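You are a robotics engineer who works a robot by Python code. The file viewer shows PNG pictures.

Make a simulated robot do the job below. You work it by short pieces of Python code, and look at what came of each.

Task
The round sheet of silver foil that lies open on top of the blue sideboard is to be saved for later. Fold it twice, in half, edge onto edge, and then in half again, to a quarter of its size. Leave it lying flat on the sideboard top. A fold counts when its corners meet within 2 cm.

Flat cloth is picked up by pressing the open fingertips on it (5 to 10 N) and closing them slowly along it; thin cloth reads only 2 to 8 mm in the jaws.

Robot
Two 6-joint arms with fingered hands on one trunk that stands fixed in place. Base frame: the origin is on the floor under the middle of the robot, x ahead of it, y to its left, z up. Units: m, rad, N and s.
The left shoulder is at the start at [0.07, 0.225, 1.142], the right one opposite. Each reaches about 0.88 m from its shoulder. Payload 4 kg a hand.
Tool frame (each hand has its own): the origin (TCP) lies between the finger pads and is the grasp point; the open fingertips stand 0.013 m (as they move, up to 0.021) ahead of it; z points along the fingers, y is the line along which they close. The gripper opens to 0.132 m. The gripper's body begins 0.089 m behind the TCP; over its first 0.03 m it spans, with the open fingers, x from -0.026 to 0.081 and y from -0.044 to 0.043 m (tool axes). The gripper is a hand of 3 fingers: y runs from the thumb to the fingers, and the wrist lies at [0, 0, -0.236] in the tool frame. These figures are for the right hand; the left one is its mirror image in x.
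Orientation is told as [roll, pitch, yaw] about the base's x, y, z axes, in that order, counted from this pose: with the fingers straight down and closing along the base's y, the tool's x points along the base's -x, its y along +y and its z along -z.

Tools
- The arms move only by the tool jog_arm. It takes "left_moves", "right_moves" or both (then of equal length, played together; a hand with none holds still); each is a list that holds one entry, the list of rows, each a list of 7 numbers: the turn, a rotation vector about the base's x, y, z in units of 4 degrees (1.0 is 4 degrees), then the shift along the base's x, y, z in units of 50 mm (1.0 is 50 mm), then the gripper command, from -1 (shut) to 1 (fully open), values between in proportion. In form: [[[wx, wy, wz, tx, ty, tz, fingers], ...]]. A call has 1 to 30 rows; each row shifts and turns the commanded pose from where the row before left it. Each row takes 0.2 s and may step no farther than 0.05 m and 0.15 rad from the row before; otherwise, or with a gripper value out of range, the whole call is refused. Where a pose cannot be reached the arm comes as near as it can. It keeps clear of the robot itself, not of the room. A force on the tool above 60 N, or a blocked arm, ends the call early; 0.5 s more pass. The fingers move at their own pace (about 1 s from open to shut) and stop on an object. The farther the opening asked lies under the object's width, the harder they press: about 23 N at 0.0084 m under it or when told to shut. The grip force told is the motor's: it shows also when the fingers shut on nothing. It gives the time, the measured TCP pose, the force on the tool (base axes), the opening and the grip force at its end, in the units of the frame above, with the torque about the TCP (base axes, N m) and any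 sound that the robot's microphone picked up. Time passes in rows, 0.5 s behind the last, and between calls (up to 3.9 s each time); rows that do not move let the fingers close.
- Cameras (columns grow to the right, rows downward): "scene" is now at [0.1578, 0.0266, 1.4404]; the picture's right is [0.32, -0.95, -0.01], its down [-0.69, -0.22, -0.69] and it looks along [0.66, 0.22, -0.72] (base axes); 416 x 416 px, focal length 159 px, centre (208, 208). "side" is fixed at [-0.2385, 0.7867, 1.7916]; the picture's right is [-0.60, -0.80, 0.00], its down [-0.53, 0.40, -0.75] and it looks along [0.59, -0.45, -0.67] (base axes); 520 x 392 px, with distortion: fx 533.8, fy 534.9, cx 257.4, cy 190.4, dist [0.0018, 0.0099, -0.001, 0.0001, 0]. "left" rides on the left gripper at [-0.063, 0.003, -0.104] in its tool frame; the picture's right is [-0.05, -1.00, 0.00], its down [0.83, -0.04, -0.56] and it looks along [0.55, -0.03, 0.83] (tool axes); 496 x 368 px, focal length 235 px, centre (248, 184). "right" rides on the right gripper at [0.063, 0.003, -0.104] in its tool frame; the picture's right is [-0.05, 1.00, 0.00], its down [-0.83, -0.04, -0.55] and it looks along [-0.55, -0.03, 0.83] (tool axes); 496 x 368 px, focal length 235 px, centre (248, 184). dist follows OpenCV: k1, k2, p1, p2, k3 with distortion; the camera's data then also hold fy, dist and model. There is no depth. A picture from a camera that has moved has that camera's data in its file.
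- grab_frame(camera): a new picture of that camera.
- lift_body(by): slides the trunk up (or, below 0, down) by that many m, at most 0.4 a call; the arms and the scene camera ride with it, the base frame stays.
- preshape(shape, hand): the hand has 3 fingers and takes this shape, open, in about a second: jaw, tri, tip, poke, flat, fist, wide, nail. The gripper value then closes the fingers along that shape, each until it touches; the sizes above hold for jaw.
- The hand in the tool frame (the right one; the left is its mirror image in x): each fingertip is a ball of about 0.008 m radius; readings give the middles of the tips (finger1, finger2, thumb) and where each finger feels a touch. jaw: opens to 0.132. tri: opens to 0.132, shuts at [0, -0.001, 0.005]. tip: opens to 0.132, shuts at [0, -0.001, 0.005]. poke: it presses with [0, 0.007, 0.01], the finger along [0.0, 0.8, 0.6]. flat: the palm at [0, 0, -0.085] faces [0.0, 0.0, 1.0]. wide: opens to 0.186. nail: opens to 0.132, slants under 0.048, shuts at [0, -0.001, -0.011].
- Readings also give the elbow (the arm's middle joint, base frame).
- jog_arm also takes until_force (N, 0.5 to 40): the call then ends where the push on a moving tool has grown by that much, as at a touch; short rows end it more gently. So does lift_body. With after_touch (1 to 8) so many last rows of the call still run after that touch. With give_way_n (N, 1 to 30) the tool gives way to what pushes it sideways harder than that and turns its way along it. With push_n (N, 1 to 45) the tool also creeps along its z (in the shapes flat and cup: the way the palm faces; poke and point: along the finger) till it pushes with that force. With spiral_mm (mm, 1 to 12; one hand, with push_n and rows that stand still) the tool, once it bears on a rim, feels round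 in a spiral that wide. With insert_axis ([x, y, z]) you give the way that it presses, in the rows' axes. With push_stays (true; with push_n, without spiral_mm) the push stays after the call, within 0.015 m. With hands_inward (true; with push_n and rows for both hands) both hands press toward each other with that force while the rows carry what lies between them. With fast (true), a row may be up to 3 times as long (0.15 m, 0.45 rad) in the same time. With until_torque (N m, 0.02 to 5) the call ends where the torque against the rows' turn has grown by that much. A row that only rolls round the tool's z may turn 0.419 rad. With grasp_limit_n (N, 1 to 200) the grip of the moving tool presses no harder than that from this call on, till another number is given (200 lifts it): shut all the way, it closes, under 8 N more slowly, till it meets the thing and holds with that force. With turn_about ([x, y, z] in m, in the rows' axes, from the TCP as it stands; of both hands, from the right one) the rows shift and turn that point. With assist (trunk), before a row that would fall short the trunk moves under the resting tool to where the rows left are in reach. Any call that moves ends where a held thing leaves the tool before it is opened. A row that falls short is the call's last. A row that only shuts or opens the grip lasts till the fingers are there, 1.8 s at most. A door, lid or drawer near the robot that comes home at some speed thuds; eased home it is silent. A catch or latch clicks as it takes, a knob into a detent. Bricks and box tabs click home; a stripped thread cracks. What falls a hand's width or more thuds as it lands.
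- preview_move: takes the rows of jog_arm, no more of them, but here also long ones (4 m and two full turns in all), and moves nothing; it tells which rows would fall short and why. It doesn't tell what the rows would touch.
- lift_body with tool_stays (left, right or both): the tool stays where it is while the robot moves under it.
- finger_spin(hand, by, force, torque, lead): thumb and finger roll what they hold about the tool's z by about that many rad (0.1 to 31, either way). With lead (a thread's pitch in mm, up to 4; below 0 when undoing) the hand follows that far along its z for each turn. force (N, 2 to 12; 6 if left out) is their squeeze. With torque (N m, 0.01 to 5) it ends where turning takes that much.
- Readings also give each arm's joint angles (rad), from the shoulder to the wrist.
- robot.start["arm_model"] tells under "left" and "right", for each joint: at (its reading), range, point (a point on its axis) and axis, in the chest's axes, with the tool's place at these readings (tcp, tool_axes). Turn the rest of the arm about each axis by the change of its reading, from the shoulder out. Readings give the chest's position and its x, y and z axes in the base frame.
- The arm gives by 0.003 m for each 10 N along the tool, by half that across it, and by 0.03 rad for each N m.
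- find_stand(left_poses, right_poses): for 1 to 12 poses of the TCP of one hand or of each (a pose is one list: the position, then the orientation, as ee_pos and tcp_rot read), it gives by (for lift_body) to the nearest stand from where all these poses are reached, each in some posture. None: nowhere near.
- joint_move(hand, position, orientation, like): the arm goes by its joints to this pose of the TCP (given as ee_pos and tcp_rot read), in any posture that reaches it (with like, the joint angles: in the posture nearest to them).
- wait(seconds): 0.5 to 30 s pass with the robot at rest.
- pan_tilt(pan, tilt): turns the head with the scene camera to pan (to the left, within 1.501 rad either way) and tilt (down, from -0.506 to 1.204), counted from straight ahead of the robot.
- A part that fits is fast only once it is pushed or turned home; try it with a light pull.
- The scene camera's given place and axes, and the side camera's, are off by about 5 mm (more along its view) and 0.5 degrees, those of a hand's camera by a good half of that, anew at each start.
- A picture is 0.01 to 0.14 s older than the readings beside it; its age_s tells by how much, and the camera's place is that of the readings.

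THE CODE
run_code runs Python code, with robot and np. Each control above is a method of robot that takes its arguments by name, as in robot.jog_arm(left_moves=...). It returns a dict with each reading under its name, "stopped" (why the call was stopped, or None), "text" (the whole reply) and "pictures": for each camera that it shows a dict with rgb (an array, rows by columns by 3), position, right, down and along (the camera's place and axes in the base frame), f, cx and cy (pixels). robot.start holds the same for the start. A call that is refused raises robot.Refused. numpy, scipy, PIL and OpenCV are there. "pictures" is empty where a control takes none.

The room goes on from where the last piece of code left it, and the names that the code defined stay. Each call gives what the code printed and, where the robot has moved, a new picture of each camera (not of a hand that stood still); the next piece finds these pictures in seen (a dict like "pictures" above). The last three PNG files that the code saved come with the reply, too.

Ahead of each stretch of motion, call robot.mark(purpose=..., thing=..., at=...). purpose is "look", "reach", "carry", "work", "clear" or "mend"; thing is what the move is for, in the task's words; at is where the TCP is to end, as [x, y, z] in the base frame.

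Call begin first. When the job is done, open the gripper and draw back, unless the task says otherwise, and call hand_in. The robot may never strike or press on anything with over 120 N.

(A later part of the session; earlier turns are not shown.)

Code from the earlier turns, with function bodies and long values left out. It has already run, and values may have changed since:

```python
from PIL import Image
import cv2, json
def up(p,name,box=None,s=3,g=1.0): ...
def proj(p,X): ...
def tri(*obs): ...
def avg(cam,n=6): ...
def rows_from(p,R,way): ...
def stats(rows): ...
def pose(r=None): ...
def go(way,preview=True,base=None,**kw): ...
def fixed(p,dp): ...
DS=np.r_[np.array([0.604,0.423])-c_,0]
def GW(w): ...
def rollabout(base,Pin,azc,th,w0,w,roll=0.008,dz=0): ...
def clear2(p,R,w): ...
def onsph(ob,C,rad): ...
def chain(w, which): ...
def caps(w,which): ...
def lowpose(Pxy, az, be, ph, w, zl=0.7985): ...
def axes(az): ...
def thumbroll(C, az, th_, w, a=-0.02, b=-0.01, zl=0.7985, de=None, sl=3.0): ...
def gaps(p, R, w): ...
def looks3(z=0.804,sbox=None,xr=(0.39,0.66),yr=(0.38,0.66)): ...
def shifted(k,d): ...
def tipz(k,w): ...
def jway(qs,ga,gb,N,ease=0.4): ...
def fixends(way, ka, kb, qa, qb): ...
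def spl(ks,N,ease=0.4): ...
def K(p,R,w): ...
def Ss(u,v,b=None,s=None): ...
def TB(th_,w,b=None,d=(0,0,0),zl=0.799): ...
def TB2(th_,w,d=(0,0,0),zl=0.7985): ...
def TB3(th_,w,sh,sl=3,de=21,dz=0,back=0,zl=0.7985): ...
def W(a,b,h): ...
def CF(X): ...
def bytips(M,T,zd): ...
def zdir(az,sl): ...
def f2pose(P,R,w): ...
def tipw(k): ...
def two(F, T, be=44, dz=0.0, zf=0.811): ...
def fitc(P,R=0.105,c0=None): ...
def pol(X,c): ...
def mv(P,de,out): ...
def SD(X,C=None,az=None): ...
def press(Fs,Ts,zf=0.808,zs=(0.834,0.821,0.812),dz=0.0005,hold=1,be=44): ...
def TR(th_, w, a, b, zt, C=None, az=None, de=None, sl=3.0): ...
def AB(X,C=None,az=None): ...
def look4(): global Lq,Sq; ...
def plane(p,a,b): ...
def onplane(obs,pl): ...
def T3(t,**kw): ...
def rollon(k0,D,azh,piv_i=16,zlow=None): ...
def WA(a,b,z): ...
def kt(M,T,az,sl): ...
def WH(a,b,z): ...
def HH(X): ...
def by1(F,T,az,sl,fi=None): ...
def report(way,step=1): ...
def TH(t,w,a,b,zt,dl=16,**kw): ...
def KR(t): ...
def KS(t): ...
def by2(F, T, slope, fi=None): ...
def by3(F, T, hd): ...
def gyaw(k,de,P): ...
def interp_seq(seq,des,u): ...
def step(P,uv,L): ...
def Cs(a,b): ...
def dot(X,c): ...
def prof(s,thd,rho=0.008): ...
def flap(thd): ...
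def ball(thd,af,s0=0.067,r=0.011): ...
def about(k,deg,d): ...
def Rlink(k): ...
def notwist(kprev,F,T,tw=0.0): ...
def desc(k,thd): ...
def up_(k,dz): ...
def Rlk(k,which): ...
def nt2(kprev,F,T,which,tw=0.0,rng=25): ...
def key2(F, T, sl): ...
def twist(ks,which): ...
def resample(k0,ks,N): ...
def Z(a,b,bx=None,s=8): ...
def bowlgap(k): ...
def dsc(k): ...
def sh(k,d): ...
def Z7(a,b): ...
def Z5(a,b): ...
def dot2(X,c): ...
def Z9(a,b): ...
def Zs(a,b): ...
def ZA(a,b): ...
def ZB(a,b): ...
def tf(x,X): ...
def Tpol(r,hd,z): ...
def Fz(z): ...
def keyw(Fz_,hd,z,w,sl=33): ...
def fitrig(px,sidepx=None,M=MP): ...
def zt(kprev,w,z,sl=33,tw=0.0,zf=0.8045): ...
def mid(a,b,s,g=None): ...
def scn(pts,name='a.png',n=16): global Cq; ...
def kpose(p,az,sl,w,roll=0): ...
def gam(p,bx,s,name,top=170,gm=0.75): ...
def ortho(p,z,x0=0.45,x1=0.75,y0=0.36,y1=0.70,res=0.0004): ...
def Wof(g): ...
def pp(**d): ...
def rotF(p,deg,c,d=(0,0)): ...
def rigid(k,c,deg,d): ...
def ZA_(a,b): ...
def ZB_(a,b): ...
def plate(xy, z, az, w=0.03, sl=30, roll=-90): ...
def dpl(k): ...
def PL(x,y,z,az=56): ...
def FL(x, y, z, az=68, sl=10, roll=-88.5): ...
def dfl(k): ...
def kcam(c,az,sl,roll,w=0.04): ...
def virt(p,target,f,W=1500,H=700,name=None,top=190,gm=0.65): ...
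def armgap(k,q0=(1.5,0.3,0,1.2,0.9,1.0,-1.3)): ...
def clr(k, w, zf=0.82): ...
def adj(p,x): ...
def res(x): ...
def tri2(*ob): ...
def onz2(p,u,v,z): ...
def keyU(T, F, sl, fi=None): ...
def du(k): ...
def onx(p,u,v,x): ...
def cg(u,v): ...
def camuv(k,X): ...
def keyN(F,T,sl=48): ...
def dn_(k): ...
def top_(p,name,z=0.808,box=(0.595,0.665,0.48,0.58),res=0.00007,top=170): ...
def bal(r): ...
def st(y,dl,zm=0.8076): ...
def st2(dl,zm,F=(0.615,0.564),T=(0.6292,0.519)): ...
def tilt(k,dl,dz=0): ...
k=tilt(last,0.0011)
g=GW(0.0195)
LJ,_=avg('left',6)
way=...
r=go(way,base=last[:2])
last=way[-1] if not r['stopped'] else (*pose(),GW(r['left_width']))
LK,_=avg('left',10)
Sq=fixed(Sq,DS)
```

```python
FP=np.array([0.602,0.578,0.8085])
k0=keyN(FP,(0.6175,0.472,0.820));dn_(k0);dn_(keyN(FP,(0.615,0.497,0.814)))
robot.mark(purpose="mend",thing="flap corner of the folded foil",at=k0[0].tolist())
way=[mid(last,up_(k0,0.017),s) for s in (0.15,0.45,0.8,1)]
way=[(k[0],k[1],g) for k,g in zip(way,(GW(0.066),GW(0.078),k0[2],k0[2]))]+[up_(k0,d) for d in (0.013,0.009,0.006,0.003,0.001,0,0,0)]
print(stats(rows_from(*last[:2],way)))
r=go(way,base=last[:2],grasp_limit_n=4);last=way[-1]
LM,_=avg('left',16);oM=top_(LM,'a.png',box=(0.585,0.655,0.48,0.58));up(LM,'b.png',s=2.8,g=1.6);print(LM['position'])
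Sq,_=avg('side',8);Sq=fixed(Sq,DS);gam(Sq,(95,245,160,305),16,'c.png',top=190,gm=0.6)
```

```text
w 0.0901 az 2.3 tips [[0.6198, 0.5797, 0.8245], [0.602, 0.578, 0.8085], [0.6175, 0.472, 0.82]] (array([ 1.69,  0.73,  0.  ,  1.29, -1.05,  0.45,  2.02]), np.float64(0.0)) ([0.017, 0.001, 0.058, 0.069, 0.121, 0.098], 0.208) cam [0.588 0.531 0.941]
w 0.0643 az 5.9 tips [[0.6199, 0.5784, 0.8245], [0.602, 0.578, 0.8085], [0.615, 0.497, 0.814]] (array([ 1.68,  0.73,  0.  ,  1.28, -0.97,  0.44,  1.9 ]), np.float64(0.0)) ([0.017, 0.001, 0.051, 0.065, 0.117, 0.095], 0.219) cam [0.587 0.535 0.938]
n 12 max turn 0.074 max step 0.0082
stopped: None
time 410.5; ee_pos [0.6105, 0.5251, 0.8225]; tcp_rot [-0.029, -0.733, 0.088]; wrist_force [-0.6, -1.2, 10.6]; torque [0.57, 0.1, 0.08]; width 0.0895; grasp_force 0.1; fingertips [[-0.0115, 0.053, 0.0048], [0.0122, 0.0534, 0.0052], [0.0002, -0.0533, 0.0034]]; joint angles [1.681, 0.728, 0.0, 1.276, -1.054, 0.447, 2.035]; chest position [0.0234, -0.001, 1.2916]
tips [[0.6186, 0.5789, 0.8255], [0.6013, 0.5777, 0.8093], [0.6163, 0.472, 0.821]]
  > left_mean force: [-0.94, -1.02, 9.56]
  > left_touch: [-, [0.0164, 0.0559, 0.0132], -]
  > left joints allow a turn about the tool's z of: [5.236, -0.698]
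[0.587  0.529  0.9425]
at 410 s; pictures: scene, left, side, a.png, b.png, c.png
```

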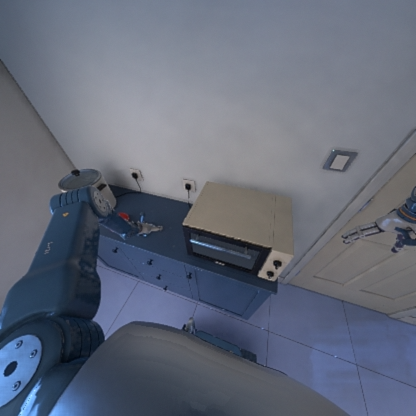

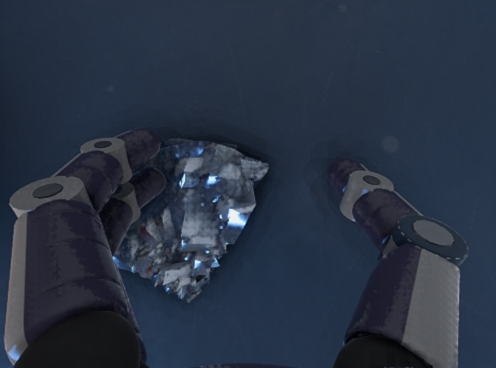

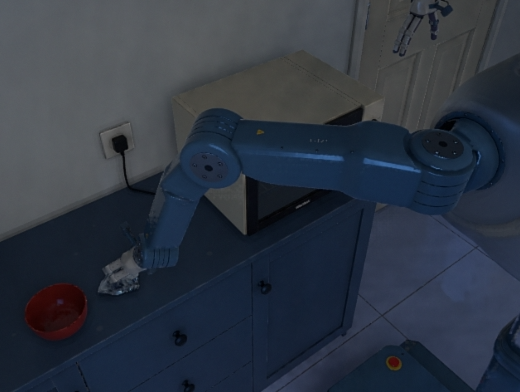

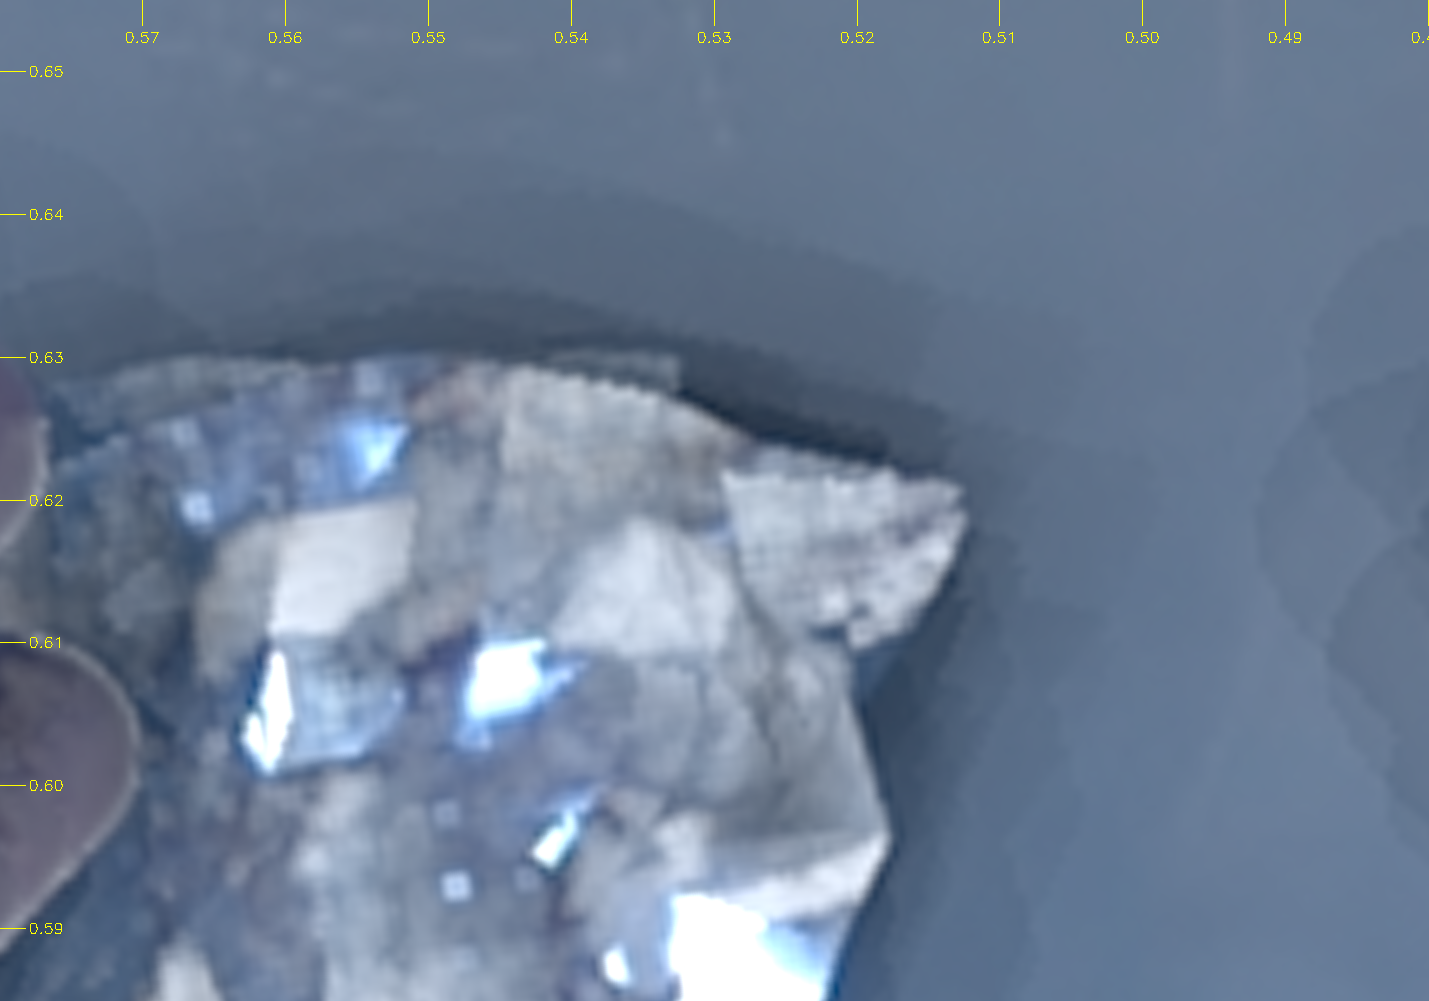

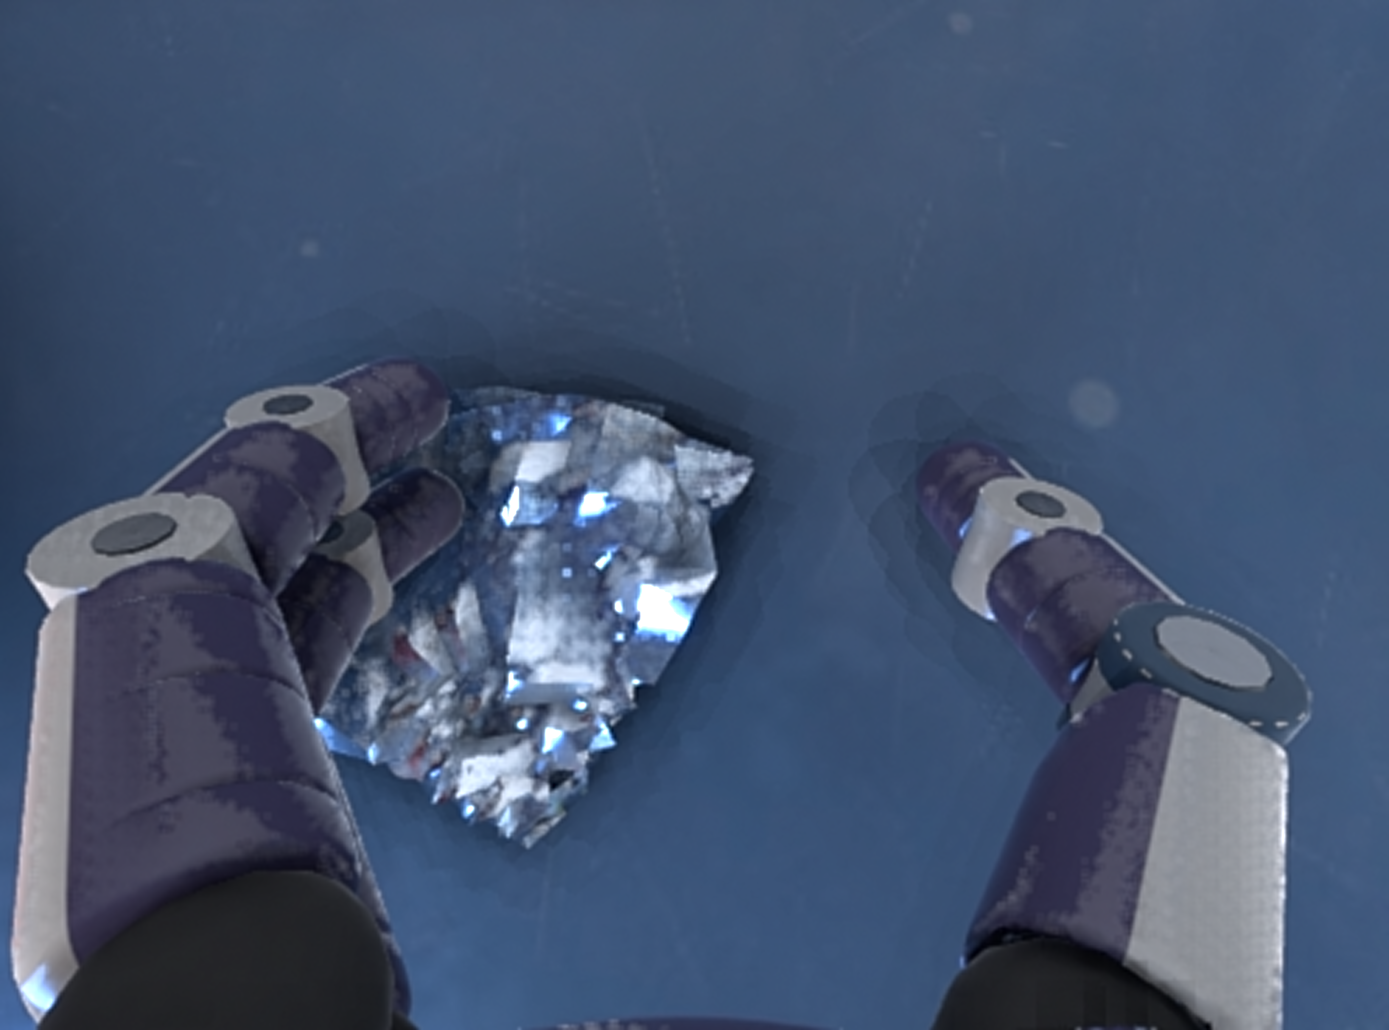

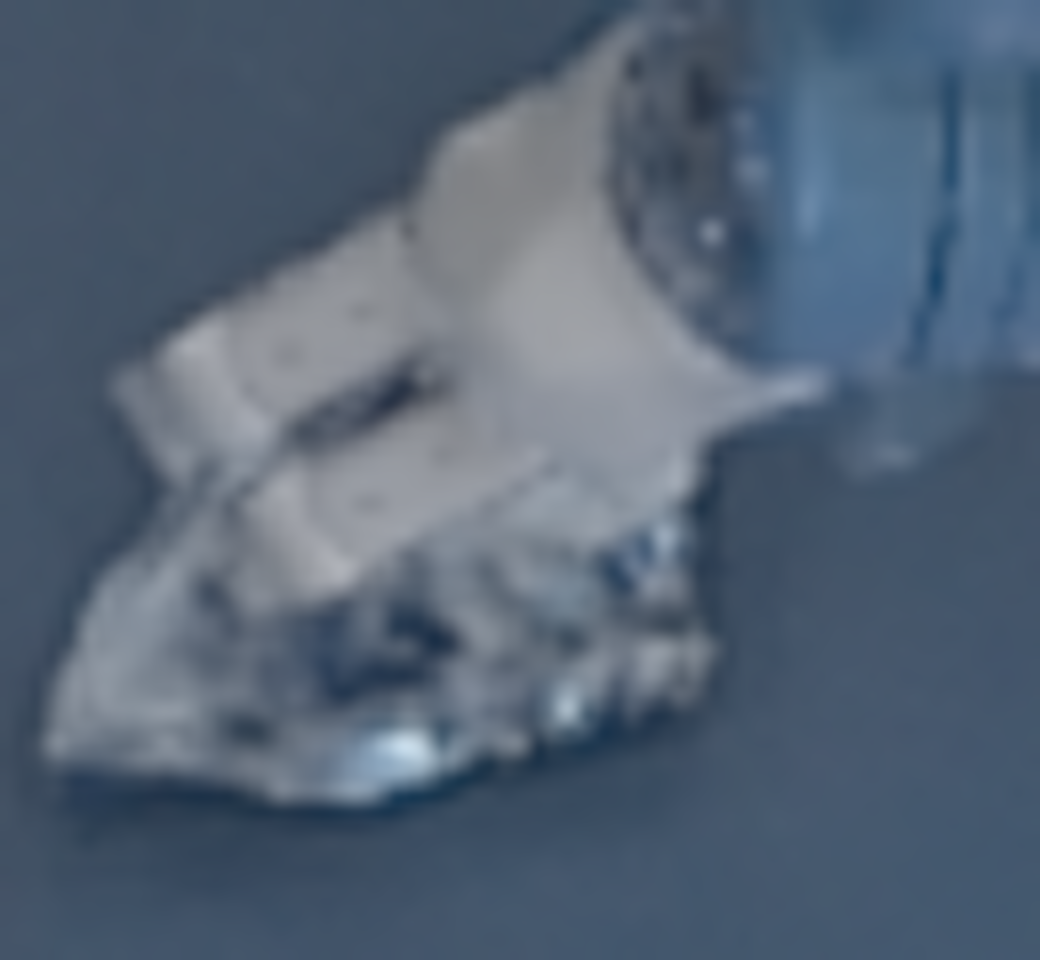

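```python
LM,_=avg('left',40)
def shad(p,box,name,res=0.00008):
    x0,x1,y0,y1=box;xs=np.arange(x1,x0,-res);ys=np.arange(y1,y0,-res);X,Y=np.meshgrid(xs,ys,indexing='ij')
    uv=proj(p,np.c_[X.ravel(),Y.ravel(),np.full(X.size,0.80)]).reshape(X.shape+(2,)).astype(np.float32)
    g=np.asarray(p['rgb'],np.float32).mean(2);lg=np.log(g+1);hp=lg-cv2.GaussianBlur(cv2.medianBlur(lg,5),(0,0),5)
    e=np.hypot(cv2.Sobel(lg,cv2.CV_32F,1,0),cv2.Sobel(lg,cv2.CV_32F,0,1))
    im=cv2.remap(e,uv[...,0],uv[...,1],cv2.INTER_CUBIC);im=cv2.cvtColor((np.clip(im/0.22,0,1)*255).astype(np.uint8),cv2.COLOR_GRAY2RGB)
    for x in np.arange(np.ceil(x0*100)/100,x1,0.01): v=int((x1-x)/res);cv2.line(im,(0,v),(25,v),(255,255,0),1);cv2.putText(im,'%.2f'%x,(28,v+5),0,0.5,(255,255,0),1)
    for y in np.arange(np.ceil(y0*100)/100,y1,0.01): u=int((y1-y)/res);cv2.line(im,(u,0),(u,25),(255,255,0),1);cv2.putText(im,'%.2f'%y,(u-18,42),0,0.5,(255,255,0),1)
    Image.fromarray(im).save(name)
shad(LM,(0.58,0.665,0.44,0.56),'a.png')
```

```text
at 410 s; pictures: a.png
```

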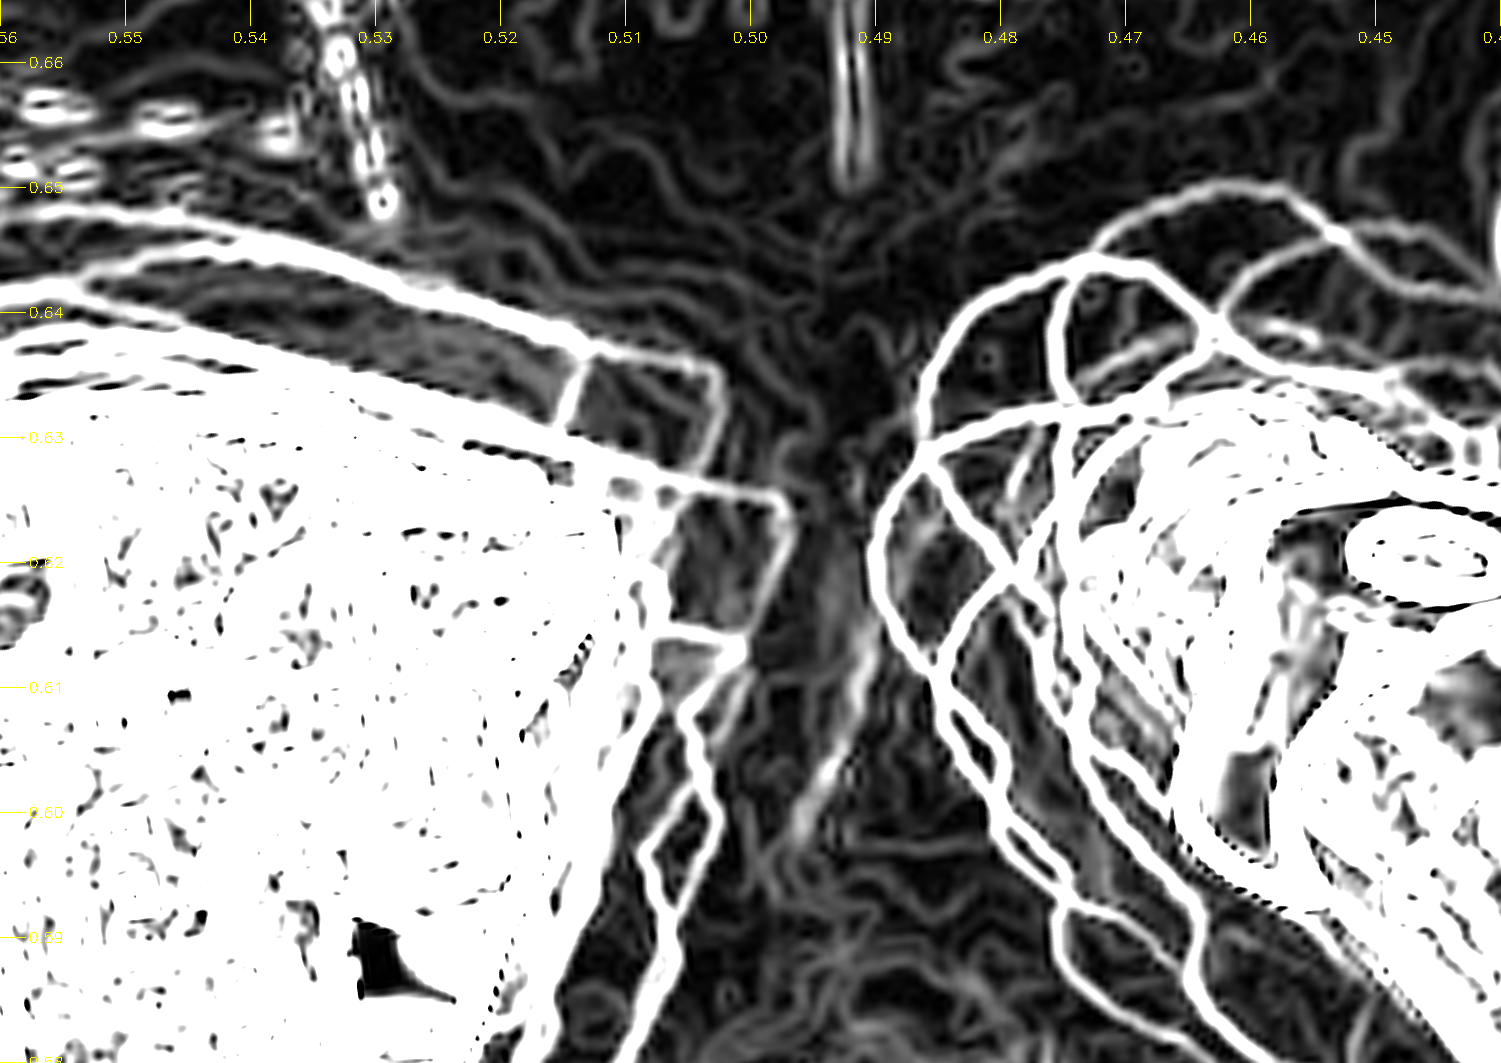

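```python
def kT(y,z=0.8143,zf=0.809): return keyN((0.602,0.578,zf),(0.6146-0.175*(y-0.504),y,z))
way=[keyN((0.602,0.578,0.809),T) for T in ((0.6175,0.479,0.8185),(0.6172,0.486,0.8165),(0.6165,0.493,0.815))]+[kT(0.499),kT(0.499)]
r=go(way,base=last[:2],grasp_limit_n=4);last=way[-1]
LN,_=avg('left',16);oN=top_(LN,'c.png',box=(0.585,0.655,0.48,0.58))
print(tri(oM(963,487),oN(963,487)))
```

```text
stopped: None
time 412.0; ee_pos [0.61, 0.538, 0.8196]; tcp_rot [0.063, -0.728, 0.024]; wrist_force [-0.8, 1.1, 8.8]; torque [0.4, 0.11, 0.09]; width 0.0627; grasp_force 0.0; fingertips [[-0.0123, 0.0395, 0.0055], [0.0116, 0.0406, 0.0045], [0.0001, -0.0387, 0.0044]]; joint angles [1.669, 0.724, 0.0, 1.264, -0.962, 0.429, 1.908]; chest position [0.0235, -0.0007, 1.2915]
tips [[0.6202, 0.578, 0.8255], [0.6017, 0.5786, 0.8104], [0.6154, 0.4998, 0.8144]]
  > left_touch: [-, [0.0165, 0.043, 0.0138], -]
  > left joints allow a turn about the tool's z of: [5.061, -0.873]
(array([0.62103392, 0.51252653, 0.80752498]), [1.7533638731244608e-07, 1.7533638729629504e-07])
at 412 s; pictures: scene, left, side, c.png
```

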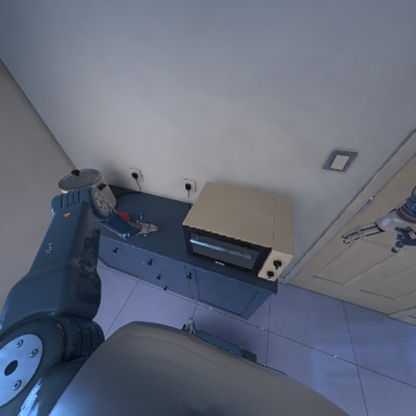

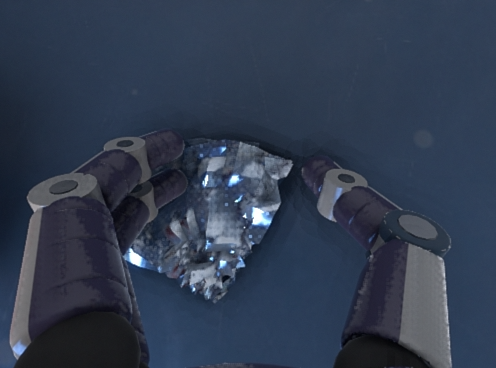

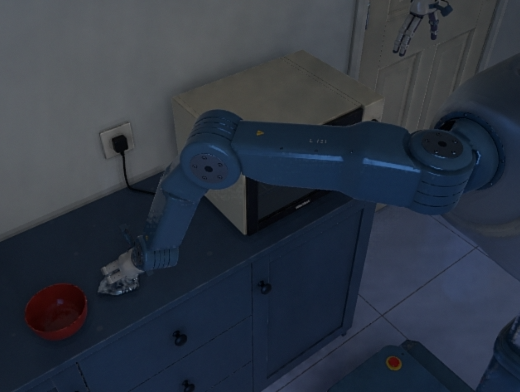

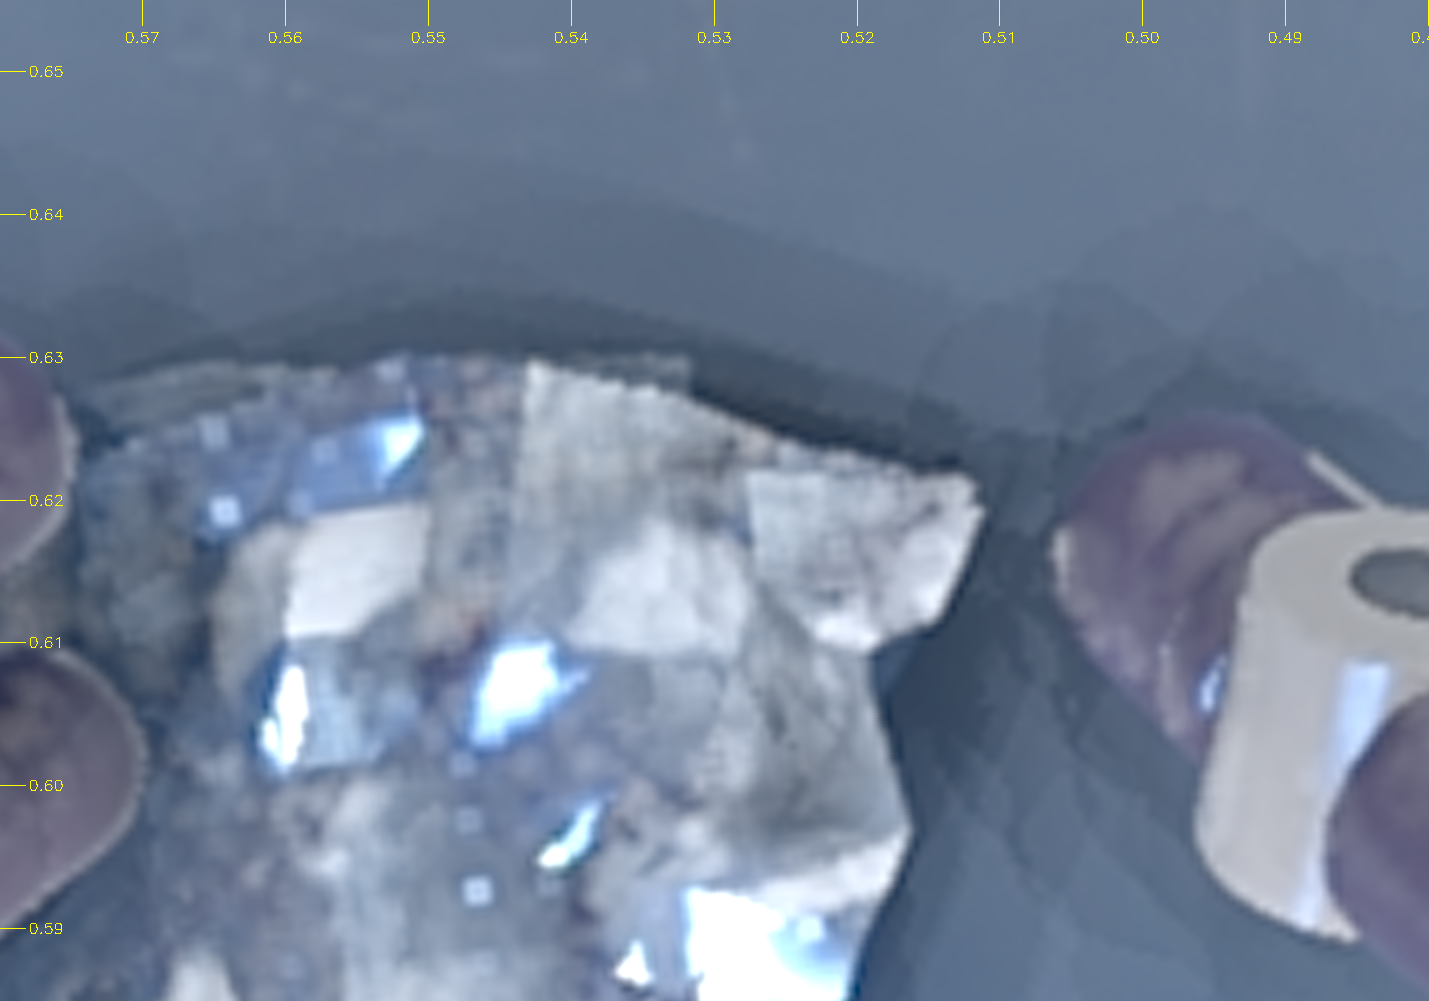

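```python
def kT(y,z=0.8143,zf=0.809): return keyN((0.602,0.578,zf),(0.6156-0.15*(y-0.504),y,z))
way=[kT(0.504),kT(0.509),kT(0.509),kT(0.509)]
r=go(way,base=last[:2],grasp_limit_n=4);last=way[-1] if not r['stopped'] else (*pose(),GW(r['left_width']))
LN,_=avg('left',12);oN=top_(LN,'a.png',box=(0.585,0.655,0.48,0.58))
```

```text
stopped: None
time 413.3; ee_pos [0.6101, 0.5423, 0.8199]; tcp_rot [0.066, -0.729, 0.029]; wrist_force [-2.7, 2.0, 10.0]; torque [0.39, 0.1, 0.06]; width 0.0532; grasp_force 0.1; fingertips [[-0.0116, 0.0344, 0.0048], [0.0124, 0.0362, 0.0052], [0.0003, -0.0353, 0.0035]]; joint angles [1.667, 0.73, 0.0, 1.253, -0.974, 0.424, 1.922]; chest position [0.0234, -0.0006, 1.2916]
tips [[0.6194, 0.5772, 0.8257], [0.6017, 0.5785, 0.8096], [0.6148, 0.5074, 0.8154]]
  > left_mean force: [-1.56, 1.58, 8.79]
  > left_touch: [-, [0.0159, 0.0358, 0.0141], -]
  > left joints allow a turn about the tool's z of: [5.061, -0.873]
at 413 s; pictures: scene, left, side, a.png
```

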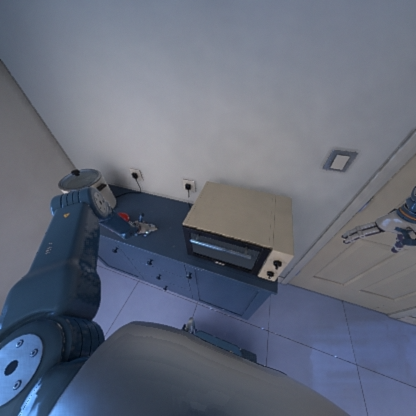

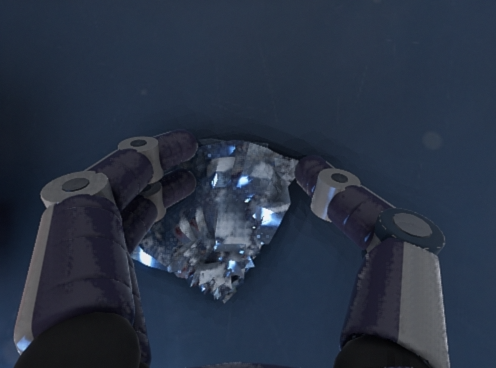

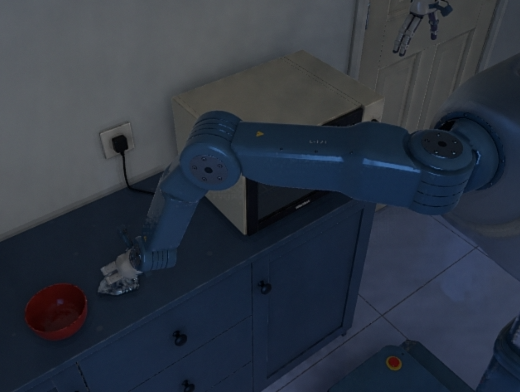

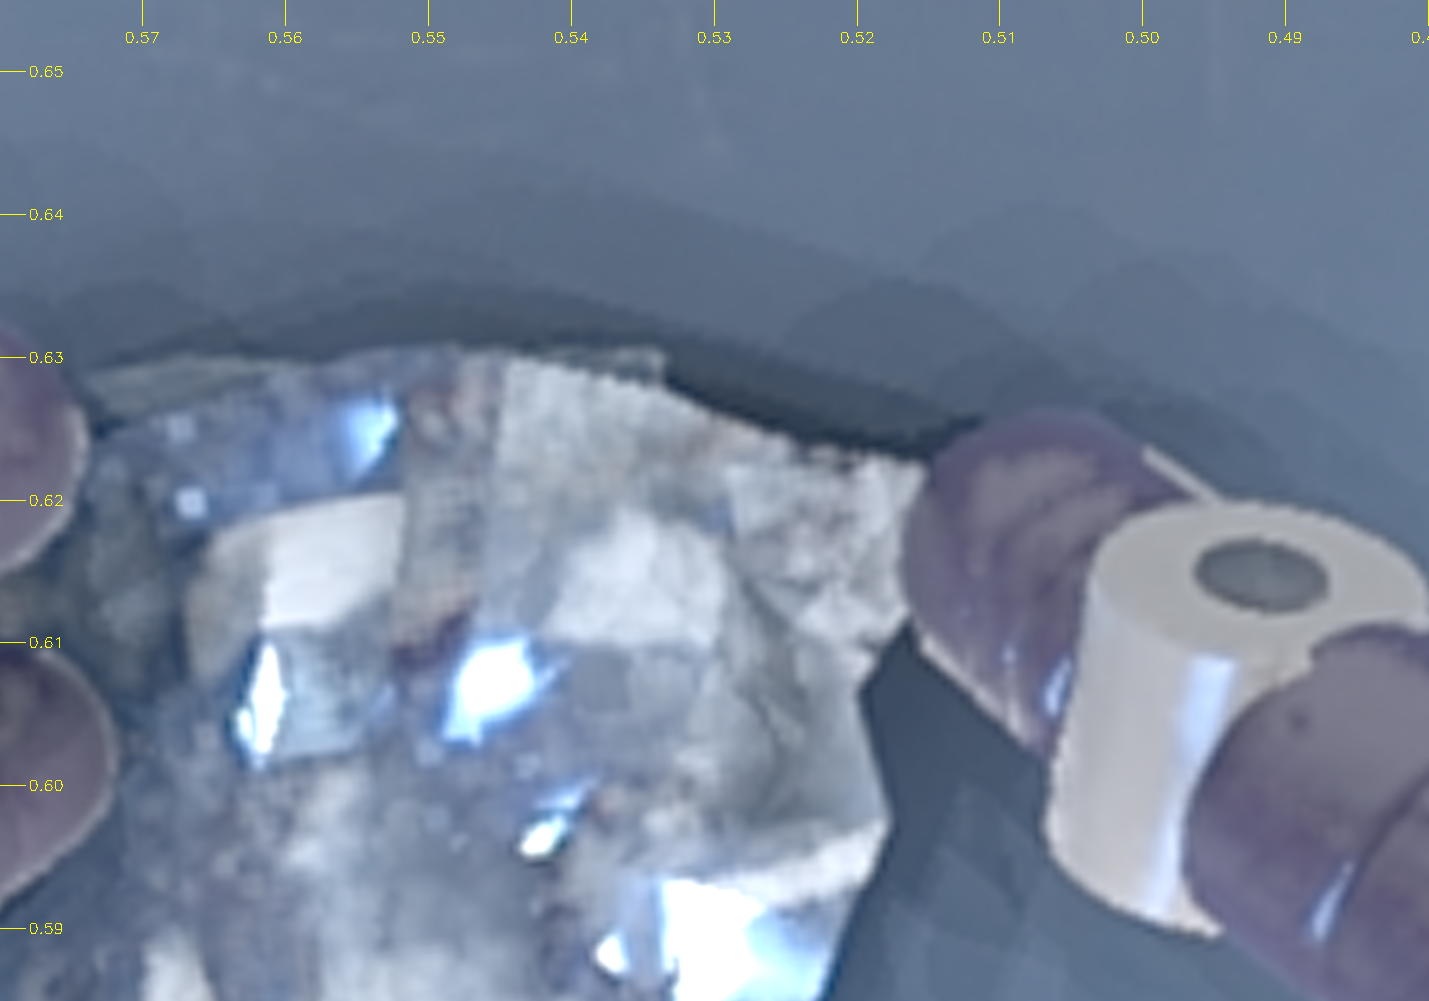

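```python
LN,_=avg('left',40);shad(LN,(0.58,0.665,0.44,0.56),'a.png');oN=top_(LN,'b.png',box=(0.598,0.638,0.495,0.545),res=0.00004,top=140)
```

```text
at 413 s; pictures: a.png, b.png
```

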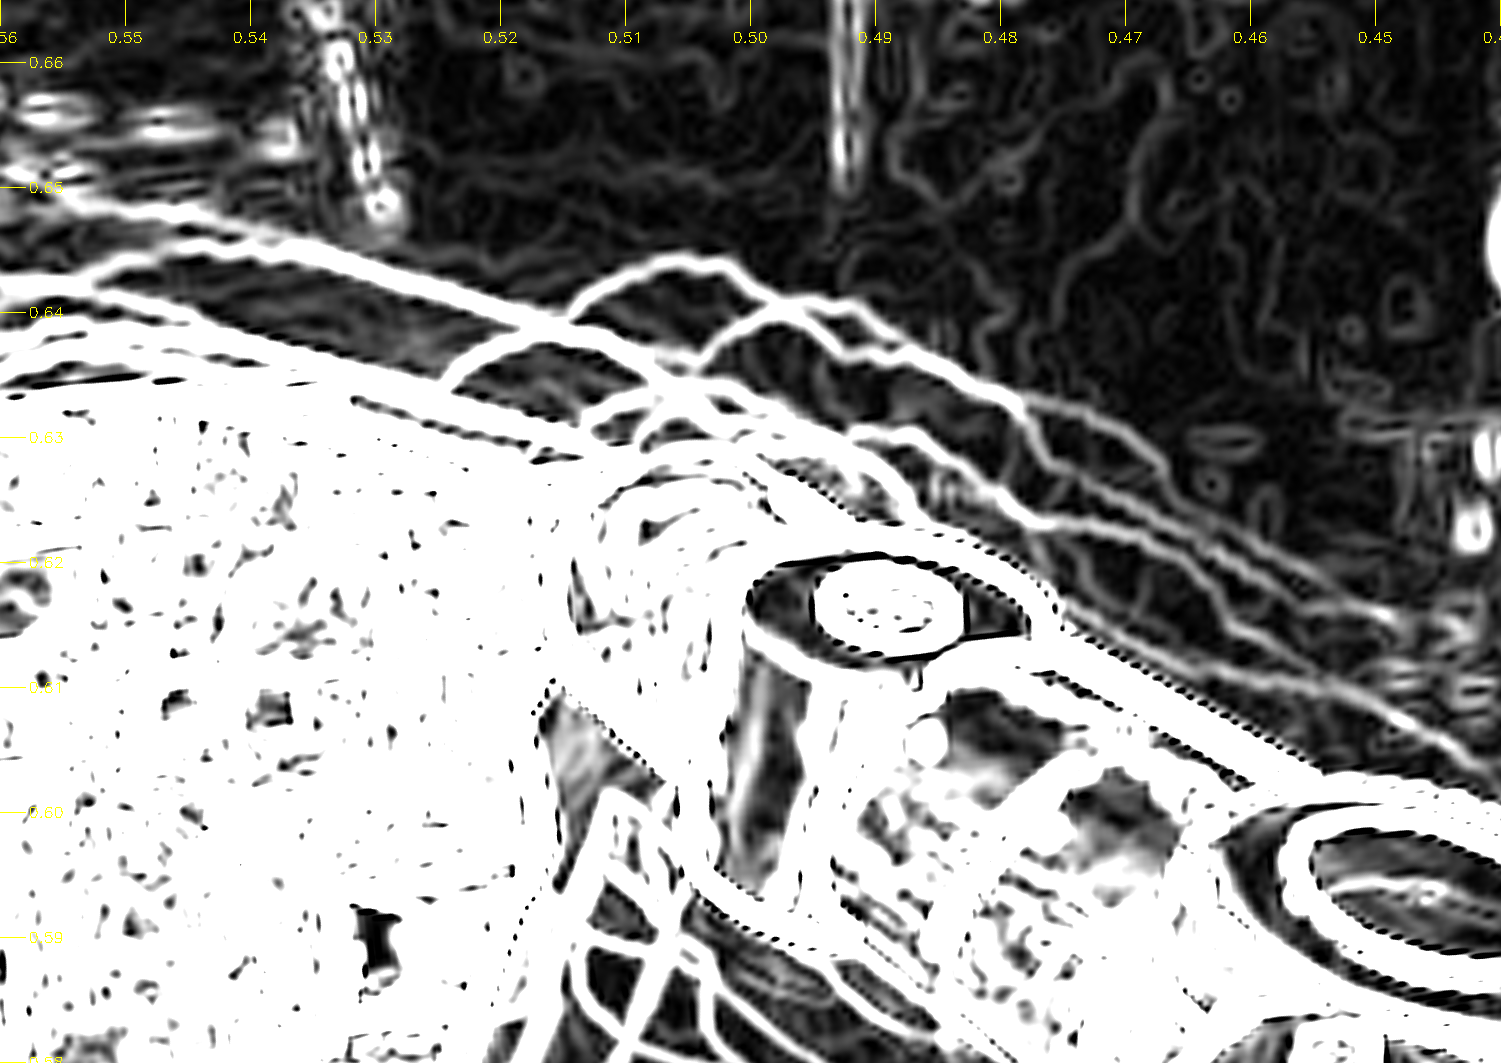

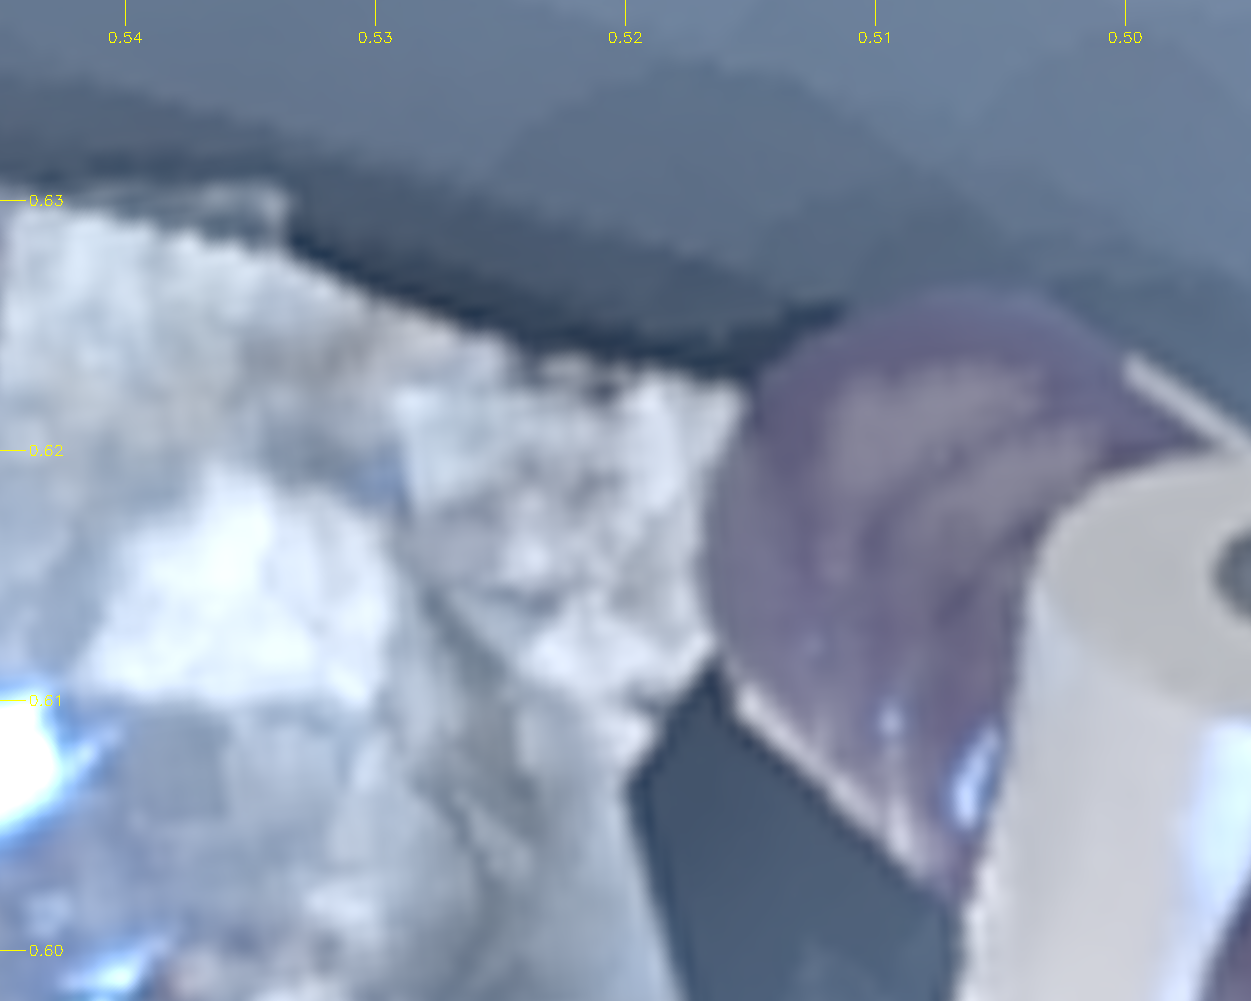

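```python
k=kT(0.5142,z=0.8128);k=sh(k,(0.0005,0,0))
way=[k,k,k]
r=go(way,base=last[:2],grasp_limit_n=4);last=way[-1] if not r['stopped'] else (*pose(),GW(r['left_width']))
LN,_=avg('left',20);oN=top_(LN,'b.png',box=(0.595,0.645,0.495,0.555),res=0.000045,top=140);up(LN,'a.png',s=2.8,g=1.6)
```

```text
stopped: None
time 414.4; ee_pos [0.6098, 0.5464, 0.8171]; tcp_rot [0.107, -0.728, -0.016]; wrist_force [-2.0, 1.4, 8.7]; torque [0.36, 0.07, 0.01]; width 0.0442; grasp_force 1.3; fingertips [[-0.0125, 0.028, 0.0048], [0.0119, 0.0336, 0.004], [-0.0002, -0.0288, 0.0049]]; joint angles [1.658, 0.726, 0.0, 1.246, -0.941, 0.424, 1.866]; chest position [0.0236, -0.0006, 1.2915]
tips [[0.6208, 0.5746, 0.8241], [0.6017, 0.5804, 0.8089], [0.6148, 0.5182, 0.8113]]
  > left_mean force: [-1.47, 1.6, 8.75]
  > left_touch: [-, [0.0158, 0.0334, 0.0127], -]
  > left joints allow a turn about the tool's z of: [5.061, -0.873]
at 414 s; pictures: scene, left, side, b.png, a.png
```

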